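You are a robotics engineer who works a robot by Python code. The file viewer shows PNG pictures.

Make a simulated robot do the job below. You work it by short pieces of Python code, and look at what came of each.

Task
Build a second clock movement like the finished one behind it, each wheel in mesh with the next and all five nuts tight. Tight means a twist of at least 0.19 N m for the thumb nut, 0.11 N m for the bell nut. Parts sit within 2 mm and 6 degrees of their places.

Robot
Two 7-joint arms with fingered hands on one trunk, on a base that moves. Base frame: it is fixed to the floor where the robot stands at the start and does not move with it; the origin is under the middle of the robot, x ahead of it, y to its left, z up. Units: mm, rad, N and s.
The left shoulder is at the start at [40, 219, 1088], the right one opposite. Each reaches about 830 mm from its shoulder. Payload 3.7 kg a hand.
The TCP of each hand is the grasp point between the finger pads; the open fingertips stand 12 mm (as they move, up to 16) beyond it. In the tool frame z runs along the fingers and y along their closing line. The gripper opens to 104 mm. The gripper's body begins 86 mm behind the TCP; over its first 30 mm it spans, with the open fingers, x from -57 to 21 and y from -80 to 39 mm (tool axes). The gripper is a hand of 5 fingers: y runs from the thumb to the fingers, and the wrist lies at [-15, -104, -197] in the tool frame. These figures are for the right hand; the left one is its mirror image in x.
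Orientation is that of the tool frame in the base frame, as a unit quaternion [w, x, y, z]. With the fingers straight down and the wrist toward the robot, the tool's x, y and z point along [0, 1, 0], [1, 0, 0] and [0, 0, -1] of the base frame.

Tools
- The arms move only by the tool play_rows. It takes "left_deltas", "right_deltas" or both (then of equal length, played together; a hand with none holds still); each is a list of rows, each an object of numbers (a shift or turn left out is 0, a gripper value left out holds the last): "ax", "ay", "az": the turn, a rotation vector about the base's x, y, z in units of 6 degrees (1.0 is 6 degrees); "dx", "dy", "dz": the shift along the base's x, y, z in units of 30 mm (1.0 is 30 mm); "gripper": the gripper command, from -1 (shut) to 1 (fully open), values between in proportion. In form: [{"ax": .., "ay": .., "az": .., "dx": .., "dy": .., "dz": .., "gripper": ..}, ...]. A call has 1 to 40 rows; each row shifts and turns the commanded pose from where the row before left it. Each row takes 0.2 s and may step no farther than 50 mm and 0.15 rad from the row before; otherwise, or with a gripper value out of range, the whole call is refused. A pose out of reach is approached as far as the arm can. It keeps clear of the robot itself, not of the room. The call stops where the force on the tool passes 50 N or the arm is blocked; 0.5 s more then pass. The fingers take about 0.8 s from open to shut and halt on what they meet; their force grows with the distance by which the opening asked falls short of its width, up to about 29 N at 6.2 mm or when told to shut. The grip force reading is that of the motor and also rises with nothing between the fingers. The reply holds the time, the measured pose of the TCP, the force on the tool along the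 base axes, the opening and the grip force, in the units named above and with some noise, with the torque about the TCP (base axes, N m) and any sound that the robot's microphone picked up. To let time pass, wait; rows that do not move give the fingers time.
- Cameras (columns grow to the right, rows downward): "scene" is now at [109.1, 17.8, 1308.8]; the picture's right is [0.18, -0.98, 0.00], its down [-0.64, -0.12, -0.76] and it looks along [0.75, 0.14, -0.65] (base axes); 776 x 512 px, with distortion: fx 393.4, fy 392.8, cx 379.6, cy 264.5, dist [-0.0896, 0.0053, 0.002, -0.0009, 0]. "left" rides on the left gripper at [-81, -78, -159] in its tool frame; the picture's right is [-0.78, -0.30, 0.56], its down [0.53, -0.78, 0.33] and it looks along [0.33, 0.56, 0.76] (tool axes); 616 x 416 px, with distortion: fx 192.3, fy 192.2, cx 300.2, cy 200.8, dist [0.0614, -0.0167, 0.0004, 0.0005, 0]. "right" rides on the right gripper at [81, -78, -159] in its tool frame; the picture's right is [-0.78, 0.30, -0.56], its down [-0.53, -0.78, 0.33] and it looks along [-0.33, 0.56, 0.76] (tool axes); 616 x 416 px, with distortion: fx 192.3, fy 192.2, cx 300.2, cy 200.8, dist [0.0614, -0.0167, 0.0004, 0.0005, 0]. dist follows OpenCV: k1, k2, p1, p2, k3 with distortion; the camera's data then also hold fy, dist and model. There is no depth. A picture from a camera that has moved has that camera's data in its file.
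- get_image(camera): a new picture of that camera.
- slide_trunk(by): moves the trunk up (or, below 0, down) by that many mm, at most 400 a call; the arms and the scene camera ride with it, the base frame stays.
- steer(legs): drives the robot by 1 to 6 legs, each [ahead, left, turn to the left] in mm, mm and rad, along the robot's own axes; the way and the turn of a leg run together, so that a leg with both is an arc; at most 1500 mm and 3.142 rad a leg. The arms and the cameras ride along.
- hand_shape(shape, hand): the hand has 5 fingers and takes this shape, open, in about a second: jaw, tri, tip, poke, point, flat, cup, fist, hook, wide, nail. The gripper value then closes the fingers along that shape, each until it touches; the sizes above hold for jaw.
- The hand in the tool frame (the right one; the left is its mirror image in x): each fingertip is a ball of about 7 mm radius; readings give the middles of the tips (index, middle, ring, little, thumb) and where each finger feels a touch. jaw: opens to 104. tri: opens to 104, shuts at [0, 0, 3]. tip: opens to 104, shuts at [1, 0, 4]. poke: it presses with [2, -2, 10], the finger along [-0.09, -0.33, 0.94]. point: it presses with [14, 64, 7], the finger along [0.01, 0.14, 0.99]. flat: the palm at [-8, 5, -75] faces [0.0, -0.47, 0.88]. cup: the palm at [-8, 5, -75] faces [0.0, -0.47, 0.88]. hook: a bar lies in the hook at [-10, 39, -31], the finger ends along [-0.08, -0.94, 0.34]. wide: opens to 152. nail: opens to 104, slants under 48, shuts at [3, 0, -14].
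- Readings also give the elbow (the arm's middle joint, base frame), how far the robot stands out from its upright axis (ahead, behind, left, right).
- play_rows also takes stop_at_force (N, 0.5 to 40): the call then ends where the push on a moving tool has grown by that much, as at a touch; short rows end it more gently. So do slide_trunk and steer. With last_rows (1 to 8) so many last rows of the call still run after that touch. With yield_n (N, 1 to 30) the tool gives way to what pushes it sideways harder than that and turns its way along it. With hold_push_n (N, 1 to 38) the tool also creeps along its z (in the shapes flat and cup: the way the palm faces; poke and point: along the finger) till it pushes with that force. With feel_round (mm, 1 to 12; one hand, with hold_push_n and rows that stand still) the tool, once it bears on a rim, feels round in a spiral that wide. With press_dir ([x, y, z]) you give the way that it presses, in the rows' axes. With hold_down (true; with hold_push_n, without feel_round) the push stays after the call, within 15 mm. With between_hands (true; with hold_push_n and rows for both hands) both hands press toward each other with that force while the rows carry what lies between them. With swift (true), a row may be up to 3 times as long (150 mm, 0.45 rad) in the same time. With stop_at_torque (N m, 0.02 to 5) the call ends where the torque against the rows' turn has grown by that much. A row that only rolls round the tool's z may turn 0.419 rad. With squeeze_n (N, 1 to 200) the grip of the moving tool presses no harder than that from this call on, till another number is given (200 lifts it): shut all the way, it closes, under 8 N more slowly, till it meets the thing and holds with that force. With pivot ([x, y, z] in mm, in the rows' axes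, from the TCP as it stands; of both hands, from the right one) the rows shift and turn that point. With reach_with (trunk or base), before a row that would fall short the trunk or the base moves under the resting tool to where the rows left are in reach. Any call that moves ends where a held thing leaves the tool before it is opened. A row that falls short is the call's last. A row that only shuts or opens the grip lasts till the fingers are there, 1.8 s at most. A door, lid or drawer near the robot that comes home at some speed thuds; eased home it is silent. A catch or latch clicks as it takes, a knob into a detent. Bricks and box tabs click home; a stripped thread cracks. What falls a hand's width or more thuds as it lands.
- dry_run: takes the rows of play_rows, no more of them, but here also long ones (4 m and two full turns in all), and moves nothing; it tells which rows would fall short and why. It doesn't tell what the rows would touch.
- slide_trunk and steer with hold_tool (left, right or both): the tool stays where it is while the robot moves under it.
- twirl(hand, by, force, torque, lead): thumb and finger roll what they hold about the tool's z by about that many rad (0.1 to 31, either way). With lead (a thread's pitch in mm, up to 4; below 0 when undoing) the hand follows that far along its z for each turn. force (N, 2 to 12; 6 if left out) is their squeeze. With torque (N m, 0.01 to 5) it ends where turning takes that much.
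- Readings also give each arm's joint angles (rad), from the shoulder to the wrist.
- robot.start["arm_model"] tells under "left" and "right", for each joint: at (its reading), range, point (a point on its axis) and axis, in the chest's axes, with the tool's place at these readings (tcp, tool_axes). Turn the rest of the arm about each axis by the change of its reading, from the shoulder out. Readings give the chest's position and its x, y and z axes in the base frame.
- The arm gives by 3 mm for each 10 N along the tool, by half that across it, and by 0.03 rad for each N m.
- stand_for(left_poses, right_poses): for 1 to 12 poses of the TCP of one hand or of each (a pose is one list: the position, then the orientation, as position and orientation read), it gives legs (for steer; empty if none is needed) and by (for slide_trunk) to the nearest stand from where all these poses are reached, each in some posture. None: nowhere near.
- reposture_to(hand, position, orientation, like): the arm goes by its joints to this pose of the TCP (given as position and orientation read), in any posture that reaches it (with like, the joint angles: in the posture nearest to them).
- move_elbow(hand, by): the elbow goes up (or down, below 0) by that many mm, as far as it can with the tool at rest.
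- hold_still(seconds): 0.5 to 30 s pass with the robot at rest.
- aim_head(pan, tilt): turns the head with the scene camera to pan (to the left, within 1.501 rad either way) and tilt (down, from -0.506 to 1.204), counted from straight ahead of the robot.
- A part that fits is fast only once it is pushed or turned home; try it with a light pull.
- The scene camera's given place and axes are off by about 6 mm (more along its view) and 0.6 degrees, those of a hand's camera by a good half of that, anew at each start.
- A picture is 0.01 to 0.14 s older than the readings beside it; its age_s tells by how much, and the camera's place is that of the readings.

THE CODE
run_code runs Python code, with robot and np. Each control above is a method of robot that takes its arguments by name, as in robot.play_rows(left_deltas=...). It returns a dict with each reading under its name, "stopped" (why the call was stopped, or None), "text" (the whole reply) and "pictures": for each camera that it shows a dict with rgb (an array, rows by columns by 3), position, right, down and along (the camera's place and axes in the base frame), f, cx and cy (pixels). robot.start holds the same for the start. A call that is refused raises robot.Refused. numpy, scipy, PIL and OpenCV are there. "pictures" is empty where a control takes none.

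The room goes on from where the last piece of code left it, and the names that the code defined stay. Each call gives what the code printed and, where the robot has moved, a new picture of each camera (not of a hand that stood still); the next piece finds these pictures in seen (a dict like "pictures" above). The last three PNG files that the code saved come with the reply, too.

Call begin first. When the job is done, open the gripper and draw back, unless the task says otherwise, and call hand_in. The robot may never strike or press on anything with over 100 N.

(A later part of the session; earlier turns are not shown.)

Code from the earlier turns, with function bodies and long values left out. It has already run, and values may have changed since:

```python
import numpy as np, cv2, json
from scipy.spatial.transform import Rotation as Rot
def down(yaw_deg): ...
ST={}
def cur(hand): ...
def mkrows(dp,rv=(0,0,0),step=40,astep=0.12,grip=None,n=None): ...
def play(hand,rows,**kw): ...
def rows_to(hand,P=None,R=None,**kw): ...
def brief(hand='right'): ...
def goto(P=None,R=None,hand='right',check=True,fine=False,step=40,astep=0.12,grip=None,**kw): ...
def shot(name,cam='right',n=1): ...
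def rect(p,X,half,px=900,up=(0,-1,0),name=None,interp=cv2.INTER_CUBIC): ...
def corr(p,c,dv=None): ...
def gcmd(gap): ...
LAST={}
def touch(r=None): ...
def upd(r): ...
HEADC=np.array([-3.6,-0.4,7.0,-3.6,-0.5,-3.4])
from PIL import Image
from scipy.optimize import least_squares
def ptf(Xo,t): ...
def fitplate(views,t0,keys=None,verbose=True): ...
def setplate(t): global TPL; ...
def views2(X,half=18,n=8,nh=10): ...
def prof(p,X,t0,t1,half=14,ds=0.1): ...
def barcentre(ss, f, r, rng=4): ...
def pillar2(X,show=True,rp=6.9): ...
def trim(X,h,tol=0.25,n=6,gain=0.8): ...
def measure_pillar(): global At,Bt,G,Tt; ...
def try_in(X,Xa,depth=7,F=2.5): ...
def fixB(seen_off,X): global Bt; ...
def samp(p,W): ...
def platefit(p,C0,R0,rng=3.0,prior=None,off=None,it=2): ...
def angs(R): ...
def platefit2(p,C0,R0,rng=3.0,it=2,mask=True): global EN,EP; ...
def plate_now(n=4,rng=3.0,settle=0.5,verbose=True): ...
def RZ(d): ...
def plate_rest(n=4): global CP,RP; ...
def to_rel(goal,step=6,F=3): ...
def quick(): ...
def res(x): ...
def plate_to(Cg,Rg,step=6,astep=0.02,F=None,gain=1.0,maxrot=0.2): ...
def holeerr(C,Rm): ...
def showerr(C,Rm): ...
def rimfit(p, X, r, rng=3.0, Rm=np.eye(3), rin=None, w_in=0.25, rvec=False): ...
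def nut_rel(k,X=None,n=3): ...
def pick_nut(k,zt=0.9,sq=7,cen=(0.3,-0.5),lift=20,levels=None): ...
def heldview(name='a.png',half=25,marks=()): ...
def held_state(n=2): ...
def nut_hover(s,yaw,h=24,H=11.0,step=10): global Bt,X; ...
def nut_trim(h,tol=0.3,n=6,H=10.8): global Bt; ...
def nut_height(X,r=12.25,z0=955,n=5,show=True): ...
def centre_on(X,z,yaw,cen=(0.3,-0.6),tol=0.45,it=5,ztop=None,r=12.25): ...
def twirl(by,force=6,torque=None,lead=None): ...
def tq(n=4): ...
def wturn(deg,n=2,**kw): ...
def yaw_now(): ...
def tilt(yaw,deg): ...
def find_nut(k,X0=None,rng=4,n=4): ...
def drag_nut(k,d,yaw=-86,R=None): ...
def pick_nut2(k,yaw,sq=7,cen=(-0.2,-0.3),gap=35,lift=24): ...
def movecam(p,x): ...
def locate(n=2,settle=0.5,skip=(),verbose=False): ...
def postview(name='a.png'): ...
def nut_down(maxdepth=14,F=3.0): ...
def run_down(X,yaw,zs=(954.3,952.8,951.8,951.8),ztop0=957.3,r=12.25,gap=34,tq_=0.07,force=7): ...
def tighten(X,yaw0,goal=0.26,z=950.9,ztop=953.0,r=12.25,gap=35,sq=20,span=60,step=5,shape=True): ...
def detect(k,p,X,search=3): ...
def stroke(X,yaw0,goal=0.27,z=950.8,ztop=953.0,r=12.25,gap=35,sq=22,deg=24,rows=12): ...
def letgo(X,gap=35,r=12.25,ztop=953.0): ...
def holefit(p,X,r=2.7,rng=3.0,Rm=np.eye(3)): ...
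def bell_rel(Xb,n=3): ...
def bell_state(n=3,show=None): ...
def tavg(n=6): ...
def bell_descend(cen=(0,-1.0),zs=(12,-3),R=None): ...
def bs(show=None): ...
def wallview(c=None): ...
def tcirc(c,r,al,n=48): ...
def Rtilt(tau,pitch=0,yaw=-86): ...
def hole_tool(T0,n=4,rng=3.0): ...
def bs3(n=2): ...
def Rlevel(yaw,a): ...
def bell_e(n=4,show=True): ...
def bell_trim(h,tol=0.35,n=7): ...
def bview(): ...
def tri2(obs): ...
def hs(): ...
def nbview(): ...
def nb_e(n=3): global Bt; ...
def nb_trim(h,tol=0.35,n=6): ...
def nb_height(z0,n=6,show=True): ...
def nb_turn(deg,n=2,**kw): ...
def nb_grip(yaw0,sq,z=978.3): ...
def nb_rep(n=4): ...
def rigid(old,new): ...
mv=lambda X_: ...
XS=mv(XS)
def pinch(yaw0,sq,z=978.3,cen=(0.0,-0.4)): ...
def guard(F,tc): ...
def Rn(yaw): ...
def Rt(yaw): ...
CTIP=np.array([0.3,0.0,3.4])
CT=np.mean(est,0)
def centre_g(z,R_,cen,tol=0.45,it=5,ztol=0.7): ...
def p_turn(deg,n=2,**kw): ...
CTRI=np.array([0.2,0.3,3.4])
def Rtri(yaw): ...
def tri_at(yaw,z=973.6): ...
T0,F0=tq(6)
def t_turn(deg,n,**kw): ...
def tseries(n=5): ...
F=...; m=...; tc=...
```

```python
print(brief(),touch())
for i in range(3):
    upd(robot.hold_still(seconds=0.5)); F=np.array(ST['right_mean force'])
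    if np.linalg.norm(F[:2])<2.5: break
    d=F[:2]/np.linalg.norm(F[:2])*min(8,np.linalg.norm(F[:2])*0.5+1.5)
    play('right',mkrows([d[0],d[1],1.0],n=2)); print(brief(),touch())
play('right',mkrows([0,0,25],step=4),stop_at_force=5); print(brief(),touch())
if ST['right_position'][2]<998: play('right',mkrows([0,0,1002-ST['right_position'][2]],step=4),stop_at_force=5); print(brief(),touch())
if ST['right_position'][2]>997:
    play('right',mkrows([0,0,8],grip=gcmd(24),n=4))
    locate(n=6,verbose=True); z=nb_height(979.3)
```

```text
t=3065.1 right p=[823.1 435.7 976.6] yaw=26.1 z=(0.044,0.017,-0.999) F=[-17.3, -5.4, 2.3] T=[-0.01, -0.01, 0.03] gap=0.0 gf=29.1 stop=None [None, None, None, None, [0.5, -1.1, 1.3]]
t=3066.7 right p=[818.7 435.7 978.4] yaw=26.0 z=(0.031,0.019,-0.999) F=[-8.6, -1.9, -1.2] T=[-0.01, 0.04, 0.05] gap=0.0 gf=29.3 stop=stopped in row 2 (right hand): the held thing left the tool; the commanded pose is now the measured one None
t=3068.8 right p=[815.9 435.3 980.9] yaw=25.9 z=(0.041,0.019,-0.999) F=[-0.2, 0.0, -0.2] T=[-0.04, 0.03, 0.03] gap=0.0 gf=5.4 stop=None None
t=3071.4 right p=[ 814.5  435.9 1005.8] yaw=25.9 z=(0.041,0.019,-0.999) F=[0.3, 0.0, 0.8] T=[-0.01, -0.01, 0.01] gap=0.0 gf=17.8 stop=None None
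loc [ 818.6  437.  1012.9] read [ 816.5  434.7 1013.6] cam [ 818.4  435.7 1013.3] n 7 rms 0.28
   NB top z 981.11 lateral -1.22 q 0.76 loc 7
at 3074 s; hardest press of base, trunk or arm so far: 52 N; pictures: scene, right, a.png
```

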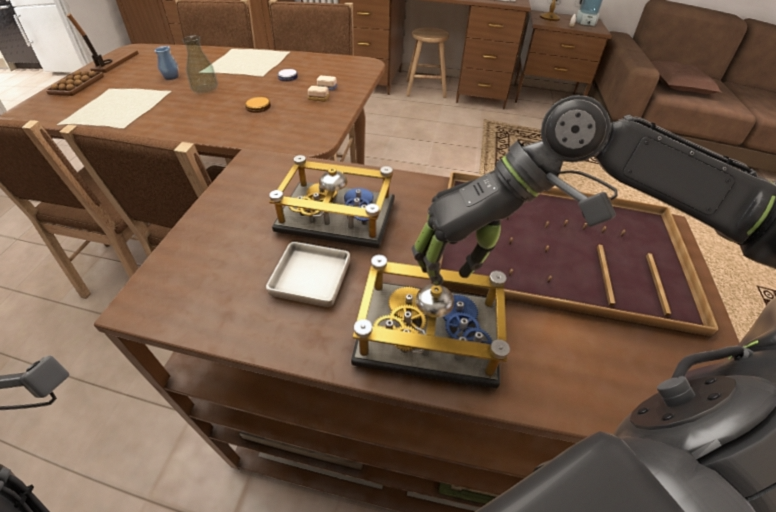

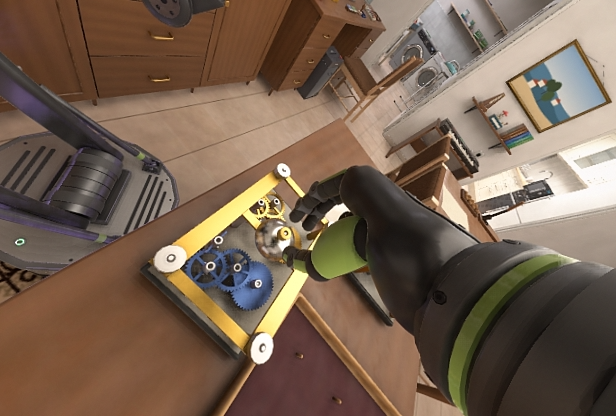

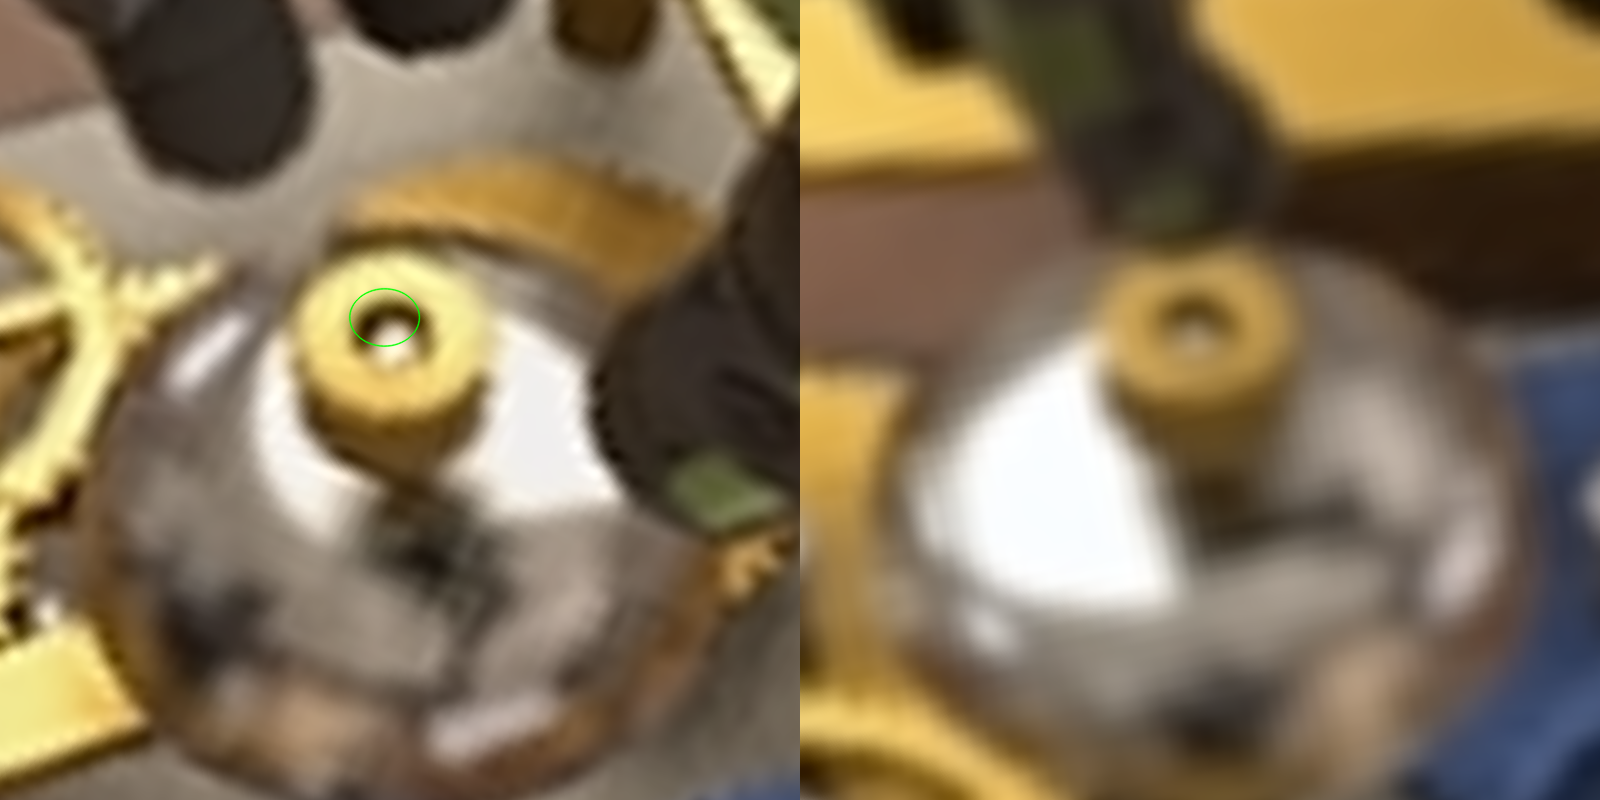

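```python
def escape():
    for i in range(3):
        upd(robot.hold_still(seconds=0.5)); F=np.array(ST['right_mean force'])
        if np.linalg.norm(F[:2])<2.5: break
        d=F[:2]/np.linalg.norm(F[:2])*min(8,np.linalg.norm(F[:2])*0.5+1.5)
        play('right',mkrows([d[0],d[1],1.0],n=2))
    for i in range(3):
        if ST['right_position'][2]<998: play('right',mkrows([0,0,1003-ST['right_position'][2]],step=4),stop_at_force=6)
    print('escaped',brief())
def tri_ok():
    ft=ST['right_fingertips']; F=np.array(ST['right_ft_force'])
    return min(ft[0][1],ft[1][1])>3.5 and abs(ft[4][0])<4.5 and np.linalg.norm(F)<9
def steps(n,deg,goal=9):
    Ts=[]
    for i in range(n):
        t_turn(-deg,1); Ts.append(ST['right_ft_torque'][2]); ft=ST['right_fingertips']
        print('  yaw %.1f T %.2f'%(yaw_now(),Ts[-1]),ST['right_ft_force'],'gap',ST['right_finger_gap'],'gf',ST['right_finger_force'],[ft[j] for j in (0,1,4)],[l for l in ST['text'].split('\n') if 'heard' in l] or '')
        if not tri_ok(): return Ts,False
        if len(Ts)>=3 and np.mean(Ts[-3:])>goal: break
    return Ts,True
play('right',mkrows([0,0,0],grip=gcmd(24),n=3))
print(tri_at(64))
play('right',mkrows([0,0,0],grip=gcmd(9),n=3),squeeze_n=23)
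play('right',mkrows([0,0,0],grip=gcmd(3.4),n=2),squeeze_n=23); print(brief(),ST['right_fingertips'])
good=tri_ok()
if good:
    t_turn(-12,2); print(brief()); good=tri_ok()
if good: Ts,good=steps(9,4,goal=0.155); print(np.mean(Ts[2:]))
if not good: escape()
else: tseries(4)
```

```text
centre [-1.48, -2.8, -9.34] [-0.1, 0.1, 0.2] 6
   centre [0.48, 0.17, -0.71] [-0.2, 0.1, 0.2] 5
   centre [0.41, 0.11, -16.22] [-0.2, 0.1, 0.2] 5
   centre [-0.33, 0.55, 0.64] [-0.2, 0.2, 0.2] 5
   centre [-0.14, -0.48, -0.4] [-0.2, 0.2, 0.2] 5
   centre [0.29, -0.17, 0.25] [-0.2, 0.1, 0.2] 4
True
t=3085.3 right p=[827.9 438.5 976.9] yaw=63.7 z=(0.030,0.059,-0.998) F=[-2.8, -0.4, 0.8] T=[0.05, 0.03, 0.04] gap=10.5 gf=23.0 stop=None [[8.8, 8.7, 3.4], [-10.3, 11.9, 3.9], [-24.9, -4.5, -65.3], [-36.9, -6.2, -70.2], [0.7, -9.6, 0.7]]
t=3086.1 right p=[827.5 439.  976.8] yaw=52.0 z=(0.036,0.049,-0.998) F=[-6.2, 0.7, -0.5] T=[0.03, 0.0, 0.05] gap=9.5 gf=22.9 stop=None
  yaw 48.2 T 0.10 [-8.5, 3.0, -0.2] gap 9.6 gf 22.7 [[9.4, 8.0, 3.1], [-10.3, 11.9, 3.9], [-1.8, -10.2, 1.1]] 
numpy/_core/fromnumeric.py:3860: RuntimeWarning: Mean of empty slice.
  return _methods._mean(a, axis=axis, dtype=dtype,
numpy/_core/_methods.py:144: RuntimeWarning: invalid value encountered in scalar divide
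  ret = ret.dtype.type(ret / rcount)
nan
escaped t=3091.8 right p=[ 826.9  438.8 1001. ] yaw=47.9 z=(0.050,0.036,-0.998) F=[0.2, 0.4, -0.1] T=[0.0, 0.02, 0.01] gap=3.7 gf=0.0 stop=None
at 3092 s; hardest press of base, trunk or arm so far: 52 N; pictures: scene, right
```

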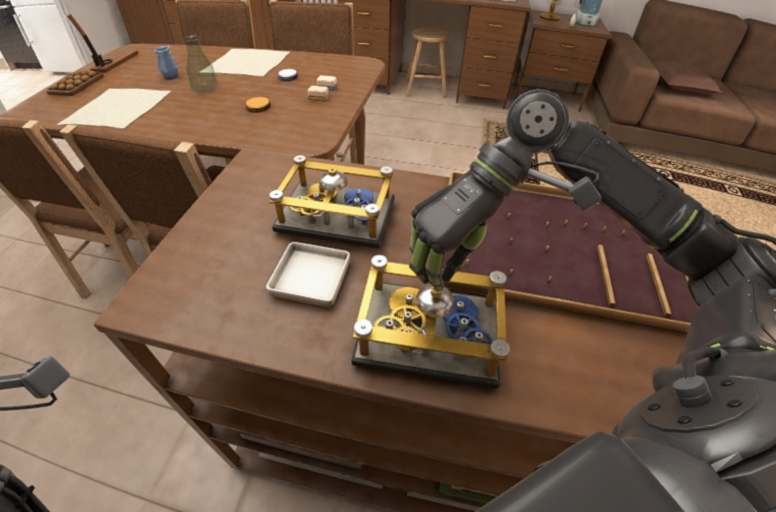

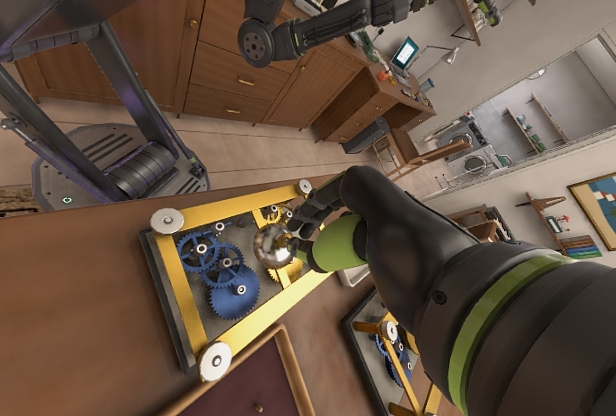

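```python
import inspect
play('right',mkrows([0,0,0],n=3,grip=gcmd(24)),squeeze_n=23)
print(brief())
ok=tri_at(64)
print(ok,brief()); print(ST['right_fingertips'])
p=LAST['p']; v=rect(p,XS-[0,0,5],36,800,up=(0,0,1)); s=corr(shot('tmp2','scene',4),np.zeros(6),HEADC); w=rect(s,XS-[0,0,5],36,800,up=(0,0,1))
Image.fromarray(np.hstack([v['rgb'],w['rgb']])).save('a.png')
```

```text
t=3092.9 right p=[ 826.9  438.8 1000.9] yaw=47.9 z=(0.049,0.039,-0.998) F=[0.8, 0.1, -0.4] T=[-0.01, 0.03, 0.0] gap=22.9 gf=0.0 stop=None
   centre [-2.61, -3.01, -10.74] [-0.1, 0.4, -0.2] 5
   centre [-0.25, 0.7, 0.1] [-0.1, 0.3, -0.1] 5
   centre [-0.3, 0.66, -15.38] [-0.1, 0.4, -0.1] 5
   centre [0.44, -0.74, 0.29] [-0.0, 0.3, -0.1] 5
   centre [-0.07, 0.03, 0.65] [-0.1, 0.4, -0.2] 5
   centre [0.24, -0.03, -1.0] [-0.1, 0.4, -0.1] 5
   centre [-0.0, -0.2, 0.3] [-0.1, 0.4, -0.1] 5
True t=3101.2 right p=[827.5 438.1 978. ] yaw=64.2 z=(0.031,0.056,-0.998) F=[0.1, -0.5, 0.8] T=[0.02, -0.01, 0.01] gap=22.9 gf=0.1 stop=None
[[8.1, 18.2, 4.2], [-9.0, 18.7, 3.9], [-25.2, -6.9, -55.0], [-35.9, -7.9, -62.1], [0.1, -20.2, 2.6]]
at 3101 s; hardest press of base, trunk or arm so far: 52 N; pictures: scene, right, a.png
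```

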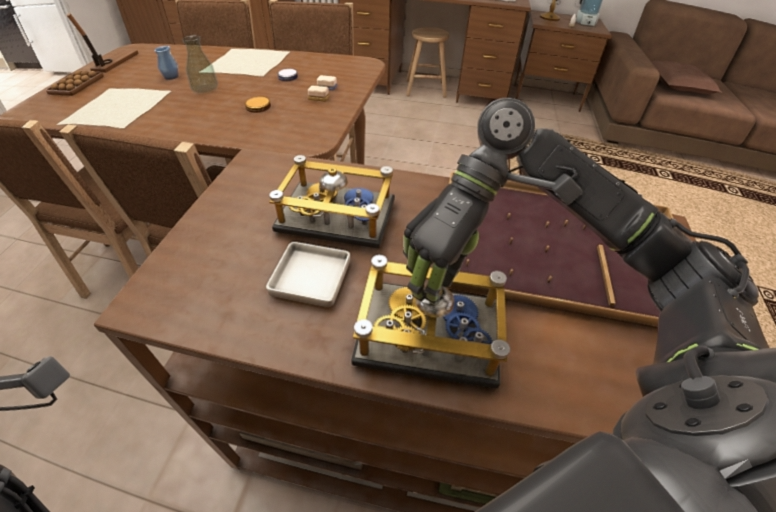

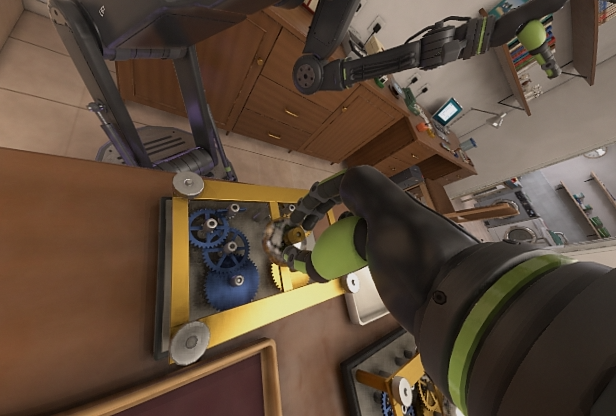

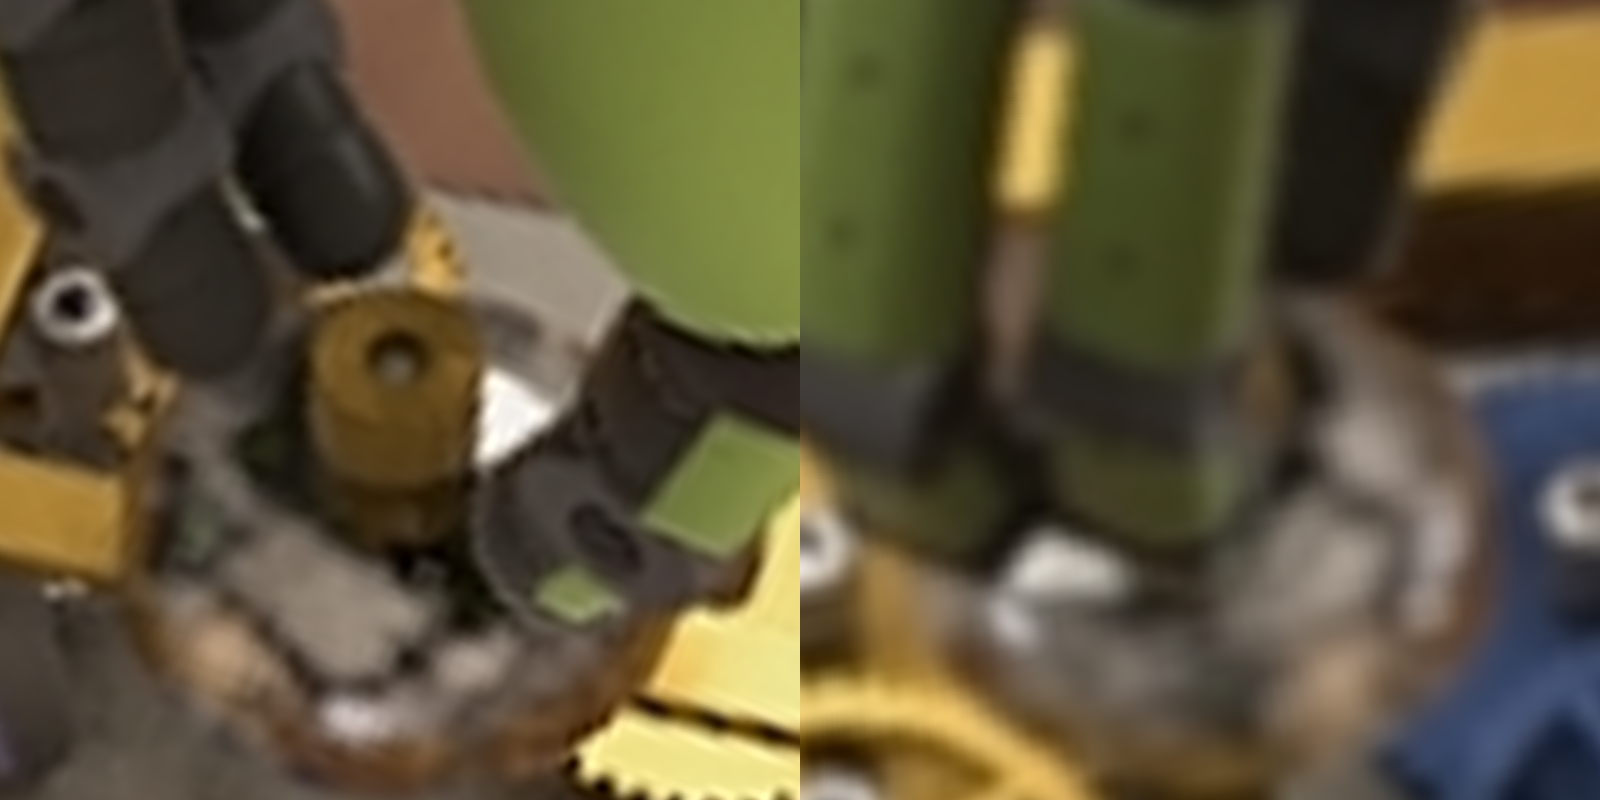

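```python
play('right',mkrows([0,0,0],n=3,grip=gcmd(9)),squeeze_n=23)
tavg(4)
def relieve(th=2.0,k=0.15,it=3):
    for i in range(it):
        upd(robot.hold_still(seconds=0.5)); F=np.array(ST['right_mean force'])
        if np.linalg.norm(F[:2])<th: break
        d=np.clip(F[:2]*k,-1.5,1.5)
        play('right',mkrows([d[0],d[1],0],n=1))
    return F
print(relieve())
tavg(3)
```

```text
z 977.9 gap 9.8 gf 6.9 F [-0.9, 2.2, 0.3] 
     idx c[8.6, 10.7, 3.1] d[-3.4, -2.8, 0.8] |4.5| ang 10 n4
     mid c[-8.6, 12.0, 3.4] d[2.7, -4.2, -0.5] |5.0| ang -6 n4
     thb c[0.0, -11.8, 2.5] d[0.2, 5.7, 0.5] |5.8| ang 5 n4
[-0.9  1.3  0.1]
  z 977.8 gap 9.4 gf 3.0 F [-0.9, 1.4, 0.1] 
     idx c[8.9, 10.1, 3.3] d[-4.1, -2.2, 0.9] |4.8| ang 11 n3
     mid c[-9.0, 12.7, 4.1] d[3.0, -4.7, -1.2] |5.8| ang -12 n3
     thb c[0.1, -12.4, 2.8] d[0.2, 6.3, -0.1] |6.3| ang -1 n3
at 3108 s; hardest press of base, trunk or arm so far: 52 N; pictures: scene, right
```

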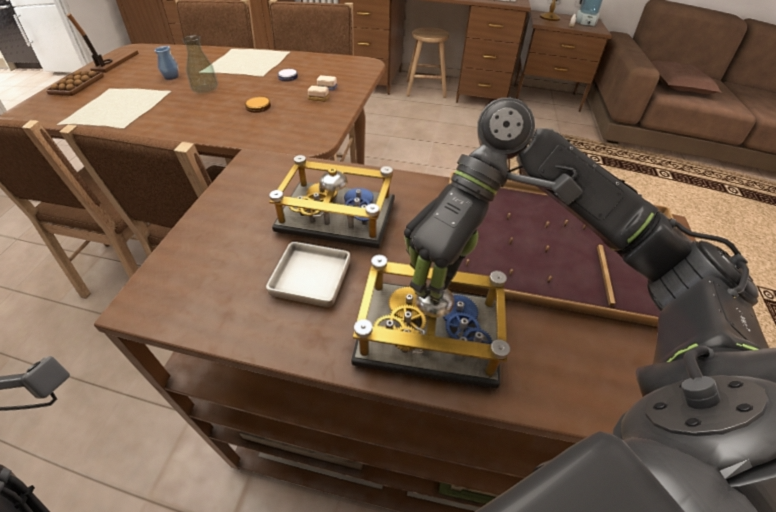

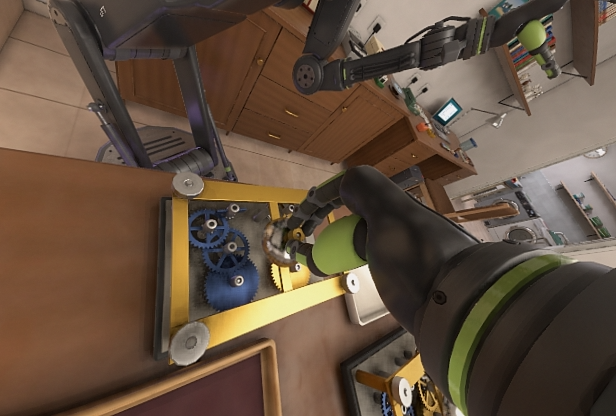

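```python
def nutc(n=3):
    F_=[];Fo=[]
    for i in range(n):
        upd(robot.hold_still(seconds=0.5)); F_.append(ST['right_fingertips']); Fo.append(ST['right_mean force'])
    F_=np.mean(F_,0)[[0,1,4],:2]
    A=2*(F_[1:]-F_[0]); b=(F_[1:]**2).sum(1)-(F_[0]**2).sum()
    c=np.linalg.solve(A,b); r=np.linalg.norm(F_[0]-c)
    Fo=np.mean(Fo,0); Ft=cur('right')[1].T@Fo
    print('  balls',np.round(F_,1).tolist(),'nut',np.round(c,2).tolist(),'r %.1f'%r,'Ftool',np.round(Ft,1).tolist(),'gf',ST['right_finger_force'])
    return c,F_,Ft
c,F_,Ft=nutc()
R_=cur('right')[1]
play('right',mkrows(R_@np.array([-1.2,0,0]),n=2))
c,F_,Ft=nutc()
tavg(3)
```

```text
balls [[8.9, 10.1], [-8.3, 12.2], [0.3, -12.4]] nut [-0.98, 0.98] r 13.4 Ftool [1.0, 0.9, 0.0] gf 9.1
  balls [[8.4, 10.8], [-8.9, 12.2], [0.2, -12.5]] nut [-1.11, 1.04] r 13.6 Ftool [3.4, 0.6, -0.1] gf 10.7
  z 977.5 gap 11.0 gf 7.9 F [-2.7, 1.7, 0.1] 
     idx c[8.7, 10.3, 4.1] d[-3.6, -3.6, -0.3] |5.1| ang -3 n3
     mid c[-8.4, 12.0, 3.6] d[3.4, -4.7, -0.5] |5.9| ang -5 n3
     thb c[0.2, -12.5, 2.0] d[-0.3, 6.4, 0.8] |6.5| ang 7 n3
at 3114 s; hardest press of base, trunk or arm so far: 52 N; pictures: scene
```

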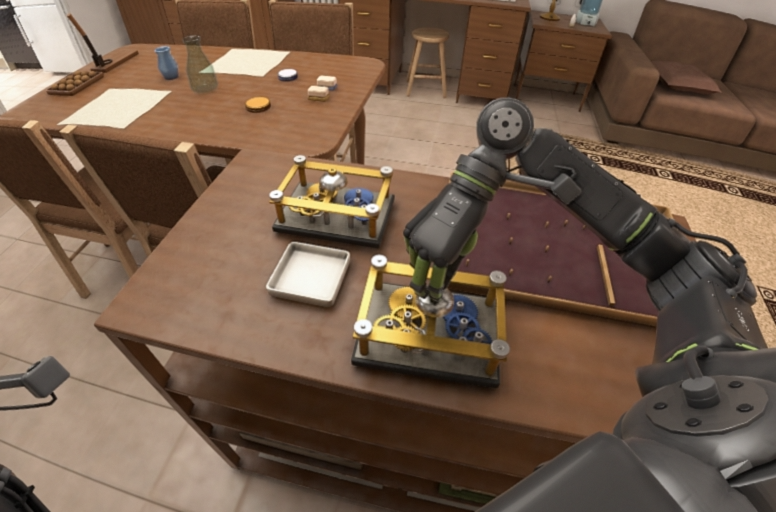

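```python
R_=cur('right')[1]
play('right',mkrows(R_@np.array([1.3,0,0]),n=2))
c,F_,Ft=nutc(2)
play('right',mkrows([0,0,0],n=3,grip=gcmd(4.2)),squeeze_n=23)
c,F_,Ft=nutc(3)
def tri_ok():
    ft=ST['right_fingertips']; F=np.array(ST['right_ft_force'])
    return min(ft[0][1],ft[1][1])>3.5 and abs(ft[4][0])<4.5 and np.linalg.norm(F)<14
def steps2(n,deg,goal=0.15,k=0.25):
    Ts=[]
    for i in range(n):
        F=np.array(ST['right_ft_force']); d=np.zeros(3)
        if np.linalg.norm(F[:2])>2.5: d[:2]=np.clip(F[:2]*k,-1.5,1.5)
        piv=cur('right')[1]@np.array([-0.8,1.3,3.4])
        play('right',mkrows(d,[0,0,np.radians(-deg)],n=1),pivot=[float(x) for x in piv])
        Ts.append(ST['right_ft_torque'][2]); ft=ST['right_fingertips']
        print('  yaw %.1f T %.2f'%(yaw_now(),Ts[-1]),ST['right_ft_force'],'gap',ST['right_finger_gap'],'gf',ST['right_finger_force'],[ft[j] for j in (0,1,4)],[l for l in ST['text'].split('\n') if 'heard' in l] or '')
        if not tri_ok(): return Ts,False
        if len(Ts)>=3 and np.mean(Ts[-3:])>goal: break
    return Ts,True
if tri_ok():
    Ts,ok=steps2(10,4)
    print(Ts,ok)
    if ok: tseries(4)
    else: escape()
```

```text
balls [[8.2, 10.6], [-8.1, 12.5], [0.0, -12.4]] nut [-1.26, 1.0] r 13.4 Ftool [-0.4, 2.0, -0.0] gf 3.4
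  balls [[9.2, 9.1], [-9.8, 11.2], [0.8, -10.0]] nut [-1.17, 2.28] r 12.4 Ftool [1.3, -0.5, 0.2] gf 20.1
  yaw 60.0 T 0.00 [-2.3, 1.2, -1.2] gap 7.7 gf 16.6 [[9.6, 7.5, 3.0], [-8.7, 11.9, 4.8], [-0.2, -10.5, 1.8]] 
  yaw 56.3 T 0.05 [-1.9, 1.6, -1.2] gap 7.8 gf 17.7 [[9.6, 7.5, 3.0], [-8.7, 11.9, 4.8], [-1.8, -11.3, 2.3]] 
  yaw 52.2 T 0.05 [-3.4, 0.7, -0.2] gap 7.7 gf 16.9 [[9.6, 7.5, 3.0], [-8.7, 11.9, 4.8], [-1.9, -10.9, 2.5]] 
  yaw 48.0 T 0.05 [-3.2, 1.1, -1.3] gap 7.8 gf 16.7 [[9.6, 7.5, 3.0], [-8.7, 11.9, 4.8], [-1.9, -10.9, 2.5]] 
  yaw 44.1 T 0.05 [-1.1, 1.4, -1.3] gap 7.8 gf 16.5 [[9.6, 7.5, 3.0], [-8.7, 11.9, 4.8], [-1.9, -10.9, 2.5]] 
  yaw 40.5 T 0.07 [0.9, 1.9, -1.7] gap 8.1 gf 18.7 [[9.6, 7.5, 3.0], [-8.2, 12.6, 4.3], [-1.9, -10.9, 2.5]] 
  yaw 36.6 T 0.05 [1.0, 6.4, 2.2] gap 8.0 gf 22.5 [[8.0, 7.3, 2.8], [-9.1, 9.7, 1.7], [9.7, -0.4, -0.6]] 
[0.0, 0.05, 0.05, 0.05, 0.05, 0.07, 0.05] False
escaped t=3129.9 right p=[ 826.   449.7 1000.7] yaw=36.2 z=(0.052,0.036,-0.998) F=[0.1, 0.0, 0.6] T=[0.01, -0.01, -0.02] gap=4.7 gf=0.1 stop=None
at 3130 s; hardest press of base, trunk or arm so far: 52 N; pictures: scene, right
```

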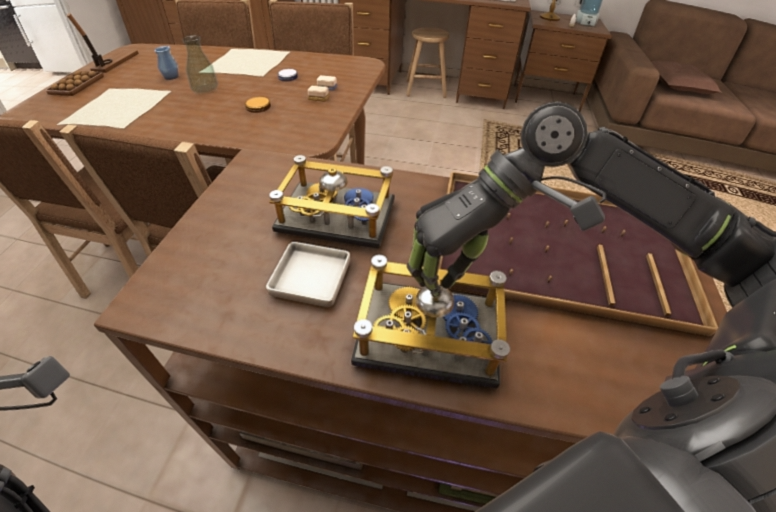

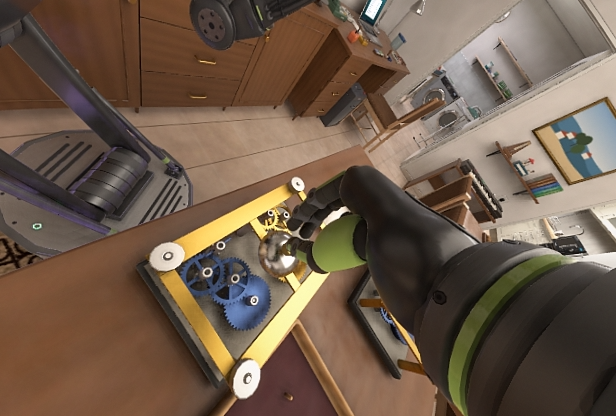

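```python
AM=robot.start['arm_model']['right']
AT=np.array(AM['at']); RNG=np.array(AM['range']); PT=np.array(AM['point']); AX=np.array(AM['axis']); AX/=np.linalg.norm(AX,axis=1)[:,None]
T0=np.array(AM['tcp']); R0m=np.array(AM['tool_axes']).T
def fkR(q,Cp=None,Cr=None):
    if Cp is None: Cp=np.array(ST['chest position']); Cr=np.array(ST['chest axes']).T
    Rr=np.eye(3); t=np.zeros(3); pts=[]
    for i in range(7):
        pts.append(Rr@PT[i]+t)
        Ri=Rot.from_rotvec(AX[i]*(q[i]-AT[i])).as_matrix()
        t=t+Rr@(PT[i]-Ri@PT[i]); Rr=Rr@Ri
    return Cp+Cr@(Rr@T0+t),Cr@Rr@R0m,np.array([Cp+Cr@p for p in pts])
q=np.array(ST['right_joint angles']); P,R,pts=fkR(q); print(P,cur('right')[0],np.degrees(Rot.from_matrix(R@cur('right')[1].T).as_rotvec()),pts.round(0),ST['right_elbow'])
def ikR(P,R,q0,Cp=None,Cr=None,w=0.5):
    mid=RNG.mean(1); half=(RNG[:,1]-RNG[:,0])/2
    def res(q):
        p,r,_=fkR(q,Cp,Cr)
        return np.r_[p-P,300*Rot.from_matrix(r@R.T).as_rotvec(),w*((q-mid)/half)**3]
    s=least_squares(res,np.clip(q0,RNG[:,0]+.02,RNG[:,1]-.02),bounds=(RNG[:,0]+.01,RNG[:,1]-.01),max_nfev=80)
    return s.x,np.linalg.norm(s.fun[:6])
print(Rtilt(75,0,0).round(2))
rs=np.random.RandomState(0)
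for yaw in range(-60,181,20):
    R_=Rtilt(75,0,yaw); best=[]
    for k in range(5):
        q0=q if k==0 else rs.uniform(RNG[:,0],RNG[:,1])
        qq,e=ikR(np.r_[XS[:2],973]-R_@CTIP,R_,q0)
        if e<1.5: best.append((np.minimum(qq-RNG[:,0],RNG[:,1]-qq).min(),qq))
    if best:
        m,qq=max(best,key=lambda b:b[0]); pts=fkR(qq)[2]
        print(yaw,'zdir',R_[:,2].round(2),'margin %.2f'%m,qq.round(2),'elbow',pts[3].round(0),'wrist',pts[5].round(0),'cam',(np.r_[XS[:2],973]+R_@CT).round(0))
    else: print(yaw,'none')
```

```text
[824.6 449.2 997.8] [ 826.   449.7 1000.7] [-0.1 -0.1 -0.1] [[ 690.  754. 1188.]
 [ 642.  705. 1189.]
 [ 584.  633. 1166.]
 [ 466.  450. 1117.]
 [ 551.  411. 1138.]
 [ 739.  369. 1188.]
 [ 768.  390. 1146.]] [454.1, 451.5, 1118.3]
[[ 0.   1.   0. ]
 [ 0.3  0.  -1. ]
 [-1.   0.  -0.3]]
-60 zdir [-0.8 -0.5 -0.3] margin 0.25 [ 0.1 -0.1 -0.5  2.1 -1.5 -1.7 -0.5] elbow [713. 710. 879.] wrist [ 943.  626. 1040.] cam [947. 604. 935.]
-40 zdir [-0.6 -0.7 -0.3] margin 0.19 [-0.1 -0.  -0.5  2.3 -1.3 -1.5 -0.6] elbow [642. 718. 871.] wrist [ 873.  654. 1040.] cam [885. 634. 935.]
-20 none
0 none
20 none
40 zdir [ 0.6 -0.7 -0.3] margin 0.04 [-0.3  1.9 -0.8  2.5 -1.5 -0.8  1.2] elbow [ 450.  464. 1266.] wrist [ 629.  519. 1040.] cam [650. 527. 935.]
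60 zdir [ 0.8 -0.5 -0.3] margin 0.27 [ 0.3  1.8 -1.1  2.2  0.7  0.6 -1.1] elbow [ 416.  491. 1251.] wrist [ 614.  446. 1040.] cam [632. 460. 935.]
80 zdir [ 0.9 -0.2 -0.3] margin 0.52 [ 0.2  1.7 -0.9  2.   0.1  0.9 -0.5] elbow [ 423.  477. 1224.] wrist [ 626.  371. 1040.] cam [637. 391. 935.]
100 zdir [ 0.9  0.2 -0.3] margin 0.33 [-0.8  1.9  0.1  1.7  0.2  1.3 -0.6] elbow [ 496.  429. 1248.] wrist [ 662.  305. 1040.] cam [666. 328. 935.]
120 zdir [ 0.8  0.5 -0.3] margin 0.32 [ 1.1  1.3 -1.4  1.5 -0.4  1.7 -0.2] elbow [ 500.  425. 1139.] wrist [ 719.  256. 1040.] cam [715. 278. 935.]
140 zdir [ 0.6  0.7 -0.3] margin 0.02 [ 1.4  1.1 -1.8  1.2 -0.4  2.  -0.4] elbow [ 576.  397. 1151.] wrist [ 789.  228. 1040.] cam [777. 248. 935.]
160 none
180 none
at 3130 s; hardest press of base, trunk or arm so far: 52 N; pictures: none, as the robot has not moved
```

```python
assert goto(np.r_[cur('right')[0][:2],1100],step=25)
upd(robot.hand_shape(shape='tip',hand='right'))
play('right',mkrows([0,0,0],n=4,grip=gcmd(30)))
print(brief(),ST['right_fingertips'])
RS=lambda yaw,phi=75: Rtilt(phi,0,yaw)
rows1=rows_to('right',[825,438,1100],RS(85),step=30,astep=0.1)
print(len(rows1)); print(robot.dry_run(right_deltas=rows1)['text'][:600])
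# height of the hand camera along the way
R0_=cur('right')[1]; rv=Rot.from_matrix(RS(85)@R0_.T).as_rotvec()
for s in np.linspace(0,1,6):
    R_=Rot.from_rotvec(rv*s).as_matrix()@R0_; print(round(s,1),(np.array([825,438,1100])+R_@CT).round(0),(np.array([825,438,1100])+R_@np.array([-15,-104,-197])).round(0))
```

```text
t=3134.2 right p=[ 824.6  449.7 1100.5] yaw=36.1 z=(0.051,0.035,-0.998) F=[0.4, -0.2, 0.0] T=[0.03, -0.04, 0.02] gap=24.9 gf=0.0 stop=None [[-1.1, 20.6, 4.2], [-8.8, -3.8, -46.4], [-24.5, -6.9, -56.6], [-35.4, -7.6, -62.0], [-0.3, -21.8, 2.9]]
16
every row is in reach
right fingertips at the last pose, as now bent (base frame): [[831.0, 459.0, 1100.0], [782.0, 438.0, 1122.0], [778.0, 436.0, 1139.0], [774.0, 435.0, 1151.0], [827.0, 417.0, 1100.0]]
0.0 [ 700.  451. 1261.] [ 740.  358. 1290.]
0.2 [ 665.  452. 1226.] [ 708.  370. 1278.]
0.4 [ 640.  443. 1185.] [ 679.  376. 1257.]
0.6 [ 626.  426. 1141.] [ 655.  374. 1229.]
0.8 [ 624.  401. 1099.] [ 638.  365. 1198.]
1.0 [ 636.  371. 1062.] [ 630.  351. 1165.]
at 3134 s; hardest press of base, trunk or arm so far: 52 N; pictures: scene, right
```

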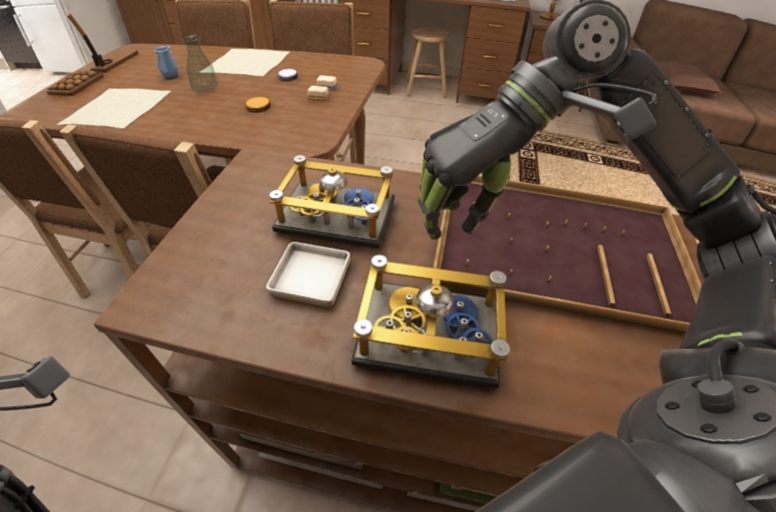

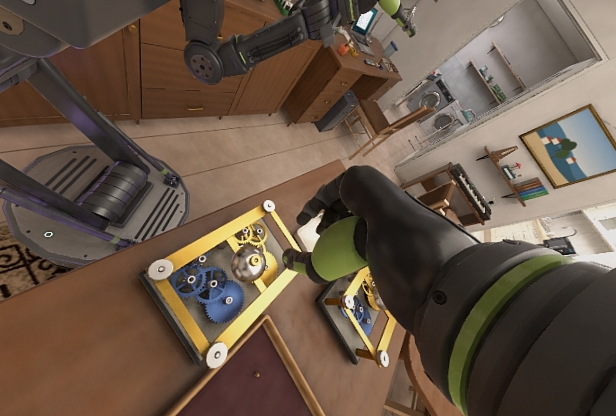

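```python
locate(n=4,verbose=True); print(LAST['P']-cur('right')[0],list(LAST['ob']))
shot('pre_side','scene',8)
r=play('right',rows_to('right',[825,438,1100],RS(85),step=30,astep=0.1),stop_at_force=15)
print(brief(),ST['right_joint angles'],ST['right_elbow'])
```

```text
loc [ 827.7  450.6 1100.7] read [ 824.6  449.7 1100.5] cam [ 827.1  449.8 1101.7] n 7 rms 0.27
[3.1 0.9 0.2] ['a_B2', 'a_G3', 'a_B3', 'a_G4', 'a_FLY', 'r_C', 'r_D']
t=3138.4 right p=[ 825.3  438.8 1100.4] yaw=85.3 z=(0.964,-0.078,-0.255) F=[-0.8, -0.3, 0.0] T=[-0.02, 0.0, 0.0] gap=26.2 gf=0.0 stop=None [0.07, 0.728, 0.604, 2.025, 2.194, -1.656, -2.19] [496.5, 528.7, 965.0]
at 3138 s; hardest press of base, trunk or arm so far: 52 N; pictures: scene, right
```

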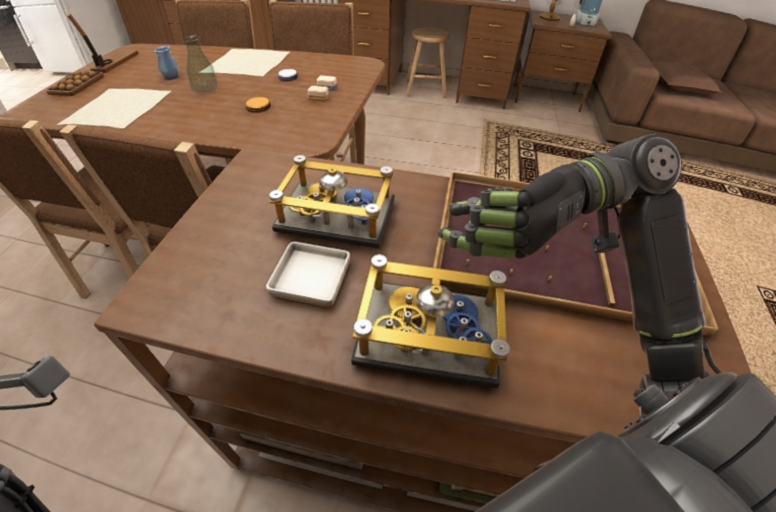

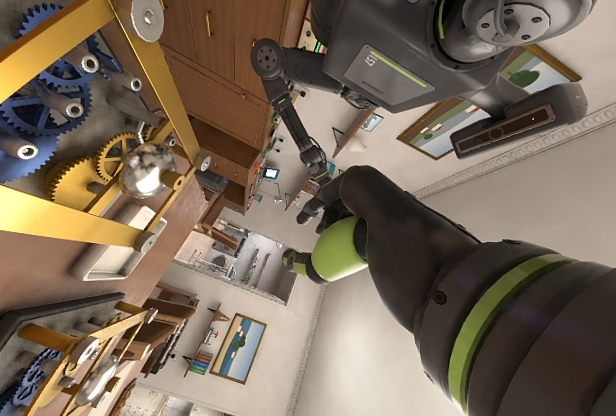

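```python
q=np.array(ST['right_joint angles'])
def ik_el(P,R,q0,ze):
    mid=RNG.mean(1); half=(RNG[:,1]-RNG[:,0])/2
    def res(q):
        p,r,pts=fkR(q)
        return np.r_[p-P,300*Rot.from_matrix(r@R.T).as_rotvec(),0.1*(pts[3][2]-ze)]
    s=least_squares(res,np.clip(q0,RNG[:,0]+.02,RNG[:,1]-.02),bounds=(RNG[:,0]+.01,RNG[:,1]-.01),max_nfev=100)
    return s.x,np.linalg.norm(s.fun[:6])
print(fkR(q)[0],fkR(q)[2].round(0))
for nm,qs in (('now',q),('other',np.array([0.2,1.7,-0.9,2.0,0.1,0.9,-0.5]))):
  for yaw in (70,85,100,115):
    for ze in (1000,1060,1120,1200):
        qq,e=ik_el(np.array([828,439,974.]),RS(yaw),qs,ze); pts=fkR(qq)[2]
        print(nm,yaw,ze,'err %.1f'%e,'margin %.2f'%np.minimum(qq-RNG[:,0],RNG[:,1]-qq).min(),qq.round(2),pts[3].round(0))
```

```text
[ 822.9  439.1 1096.3] [[ 690.  755. 1188.]
 [ 641.  706. 1188.]
 [ 599.  658. 1118.]
 [ 507.  529.  962.]
 [ 542.  460. 1019.]
 [ 628.  350. 1160.]
 [ 673.  380. 1149.]]
now 70 1000 err 0.0 margin 0.34 [-0.5  0.8  0.5  2.1  2.2 -1.1 -2.7] [ 406.  605. 1000.]
now 70 1060 err 0.0 margin 0.14 [-0.7  1.   0.5  2.1  2.4 -0.9 -2.9] [ 381.  578. 1060.]
now 70 1120 err 0.5 margin 0.01 [-0.8  1.1  0.5  2.1  2.6 -0.8 -3. ] [ 375.  562. 1093.]
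now 70 1200 err 2.0 margin 0.01 [-0.9  1.1  0.6  2.1  2.6 -0.8 -3. ] [ 374.  561. 1096.]
now 85 1000 err 0.0 margin 0.25 [-0.3  0.9  0.4  1.9  2.3 -1.4 -2.8] [ 431.  560. 1000.]
now 85 1060 err 0.0 margin 0.06 [-0.5  1.1  0.3  1.9  2.5 -1.2 -2.9] [ 406.  536. 1060.]
now 85 1120 err 0.8 margin 0.01 [-0.5  1.2  0.3  1.9  2.5 -1.2 -3. ] [ 402.  529. 1076.]
now 85 1200 err 2.3 margin 0.01 [-0.5  1.2  0.3  1.9  2.5 -1.1 -3. ] [ 402.  528. 1079.]
now 100 1000 err 0.0 margin 0.18 [-0.1  0.9  0.2  1.7  2.3 -1.6 -2.8] [ 467.  519. 1000.]
now 100 1060 err 0.1 margin 0.01 [-0.1  1.1  0.   1.7  2.5 -1.5 -3. ] [ 442.  497. 1056.]
now 100 1120 err 1.1 margin 0.01 [-0.1  1.1  0.   1.7  2.5 -1.5 -3. ] [ 442.  496. 1058.]
now 100 1200 err 2.5 margin 0.01 [-0.1  1.1  0.   1.7  2.5 -1.5 -3. ] [ 441.  495. 1060.]
now 115 1000 err 0.0 margin 0.08 [ 0.2  0.9 -0.   1.5  2.3 -1.9 -2.9] [ 512.  485. 1000.]
now 115 1060 err 0.4 margin 0.01 [ 0.3  1.1 -0.2  1.5  2.4 -1.8 -3. ] [ 492.  469. 1038.]
now 115 1120 err 1.3 margin 0.01 [ 0.3  1.1 -0.2  1.5  2.4 -1.8 -3. ] [ 491.  469. 1040.]
now 115 1200 err 2.6 margin 0.01 [ 0.3  1.1 -0.2  1.5  2.5 -1.8 -3. ] [ 490.  468. 1042.]
other 70 1000 err 3.5 margin 0.01 [ 2.2  2.  -2.6  2.1 -0.5  0.8  0.1] [ 372.  559. 1104.]
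other 70 1060 err 1.5 margin 0.01 [ 2.2  2.  -2.6  2.1 -0.5  0.8  0.1] [ 373.  555. 1111.]
other 70 1120 err 0.0 margin 0.02 [ 2.2  1.9 -2.5  2.1 -0.4  0.8  0. ] [ 374.  549. 1120.]
other 70 1200 err 0.0 margin 0.41 [ 1.2  1.7 -1.8  2.1  0.1  0.7 -0.5] [ 394.  507. 1200.]
other 85 1000 err 2.2 margin 0.01 [ 2.1  1.7 -2.6  1.9 -0.2  1.  -0.2] [ 405.  496. 1160.]
other 85 1060 err 1.4 margin 0.01 [ 2.1  1.7 -2.6  1.9 -0.2  1.  -0.2] [ 406.  495. 1161.]
other 85 1120 err 0.6 margin 0.01 [ 2.1  1.7 -2.6  1.9 -0.2  1.  -0.2] [ 407.  494. 1162.]
other 85 1200 err 0.0 margin 0.60 [ 0.5  1.6 -1.   1.9 -0.   1.  -0.4] [ 422.  477. 1200.]
other 100 1000 err 0.0 margin 0.36 [-0.1  0.9  0.2  1.7 -0.8  1.6  0.3] [ 467.  519. 1000.]
other 100 1060 err 0.0 margin 0.53 [-0.1  1.1 -0.   1.7 -0.6  1.5  0.1] [ 441.  495. 1060.]
other 100 1120 err 0.0 margin 0.64 [ 0.   1.4 -0.3  1.7 -0.4  1.4 -0.1] [ 436.  473. 1120.]
other 100 1200 err 0.0 margin 0.01 [ 2.   1.4 -2.6  1.7 -0.1  1.3 -0.4] [ 459.  446. 1197.]
other 115 1000 err 0.0 margin 0.08 [ 0.2  0.9 -0.   1.5 -0.8  1.9  0.3] [ 512.  485. 1000.]
other 115 1060 err 0.0 margin 0.25 [ 0.3  1.1 -0.4  1.5 -0.6  1.8  0.1] [ 485.  461. 1060.]
other 115 1120 err 0.0 margin 0.37 [ 0.7  1.3 -1.   1.5 -0.4  1.6 -0.1] [ 481.  440. 1120.]
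other 115 1200 err 0.0 margin 0.19 [ 1.8  1.3 -2.4  1.5 -0.1  1.6 -0.4] [ 510.  417. 1200.]
at 3138 s; hardest press of base, trunk or arm so far: 52 N; pictures: none, as the robot has not moved
```

```python
r=play('right',mkrows([-20,-20,90],step=25),stop_at_force=15)
print(brief(),ST['right_joint angles'],ST['right_elbow'])
q=np.array(ST['right_joint angles']); Pt=cur('right')[0]
for ze in (1150,1200,1250,1300):
    qt,e=ik_el(Pt,RS(90),np.array([0.2,1.7,-0.9,2.0,0.1,0.9,-0.5]),ze)
    lo=[];
    for s in np.linspace(0,1,21):
        P,R,pts=fkR(q+(qt-q)*s); lo.append([P[2],(P+R@CT)[2],pts[3][2],np.linalg.norm(P-Pt)])
    lo=np.array(lo); print(ze,'err %.1f'%e,qt.round(2),'min tcp/cam/elbow z',lo[:,:3].min(0).round(0),'max dev',lo[:,3].max().round(0))
```

```text
t=3142.6 right p=[ 804.3  421.  1190.5] yaw=85.3 z=(0.963,-0.078,-0.257) F=[-0.6, 1.0, 0.1] T=[0.03, 0.0, 0.02] gap=26.2 gf=0.0 stop=None [0.276, 0.923, 0.597, 1.927, 2.339, -1.653, -2.025] [491.0, 474.7, 1019.8]
1150 err 0.0 [ 2.5  1.8 -2.2  1.9 -0.3  1.4  0.6] min tcp/cam/elbow z [1186. 1147. 1019.] max dev 313.0
1200 err 0.0 [ 1.5  1.7 -1.3  1.9 -0.2  1.4  0.4] min tcp/cam/elbow z [1186. 1147. 1019.] max dev 282.0
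1250 err 0.0 [ 0.8  1.8 -0.7  1.9 -0.   1.3  0.2] min tcp/cam/elbow z [1186. 1147. 1019.] max dev 267.0
1300 err 0.0 [ 0.4  2.  -0.5  1.9  0.1  1.3  0. ] min tcp/cam/elbow z [1186. 1147. 1019.] max dev 258.0
at 3143 s; hardest press of base, trunk or arm so far: 52 N; pictures: scene, right
```

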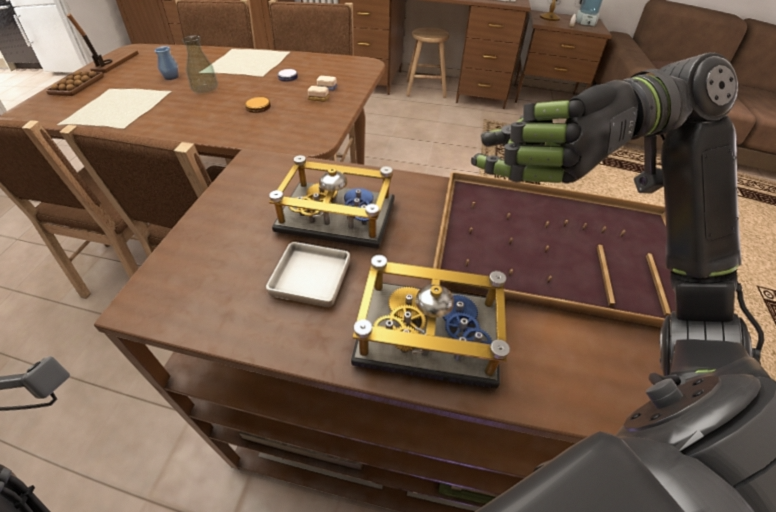

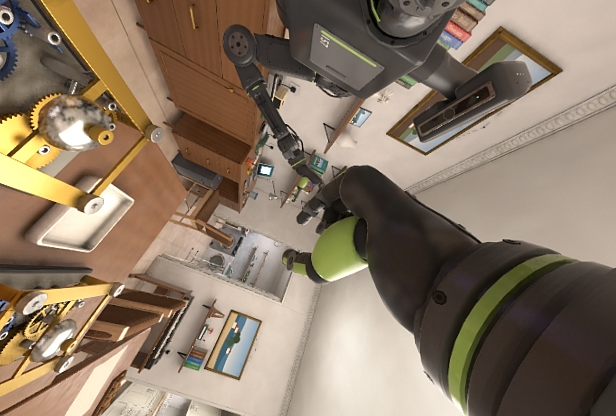

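```python
def quat(R):
    x,y,z,w=Rot.from_matrix(R).as_quat(); return [float(w),float(x),float(y),float(z)]
try:
    r=upd(robot.reposture_to(hand='right',position=[float(x) for x in Pt],orientation=quat(RS(90)),like=[0.5,1.9,-0.55,1.9,0.05,1.3,0.05]))
    print(r['text'][:300])
except robot.Refused as e: print('refused',e)
print(brief(),ST['right_joint angles'],ST['right_elbow'])
```

```text
time: 3147.5
left_position: [1236.1, 710.5, 1277.2]
left_orientation: [0.738, 0.544, 0.185, 0.355]
left_ft_force: [-0.2, 0.3, -0.1]
left_ft_torque: [0.01, -0.01, -0.02]
left_finger_gap: 103.9
left_finger_force: 0.1
left_shape: jaw
left_fingertips: [[-5.9, 58.1, 3.0], [11.2, 59.2, 4.0], [28.6, 59.8, 
t=3147.5 right p=[ 806.   420.3 1190.9] yaw=89.9 z=(0.965,-0.001,-0.263) F=[-1.0, -0.1, 0.6] T=[0.01, -0.01, 0.02] gap=26.2 gf=0.1 stop=None [0.52, 1.925, -0.581, 1.866, 0.103, 1.335, 0.08] [390.2, 517.6, 1283.6]
at 3147 s; hardest press of base, trunk or arm so far: 52 N; pictures: scene, right
```

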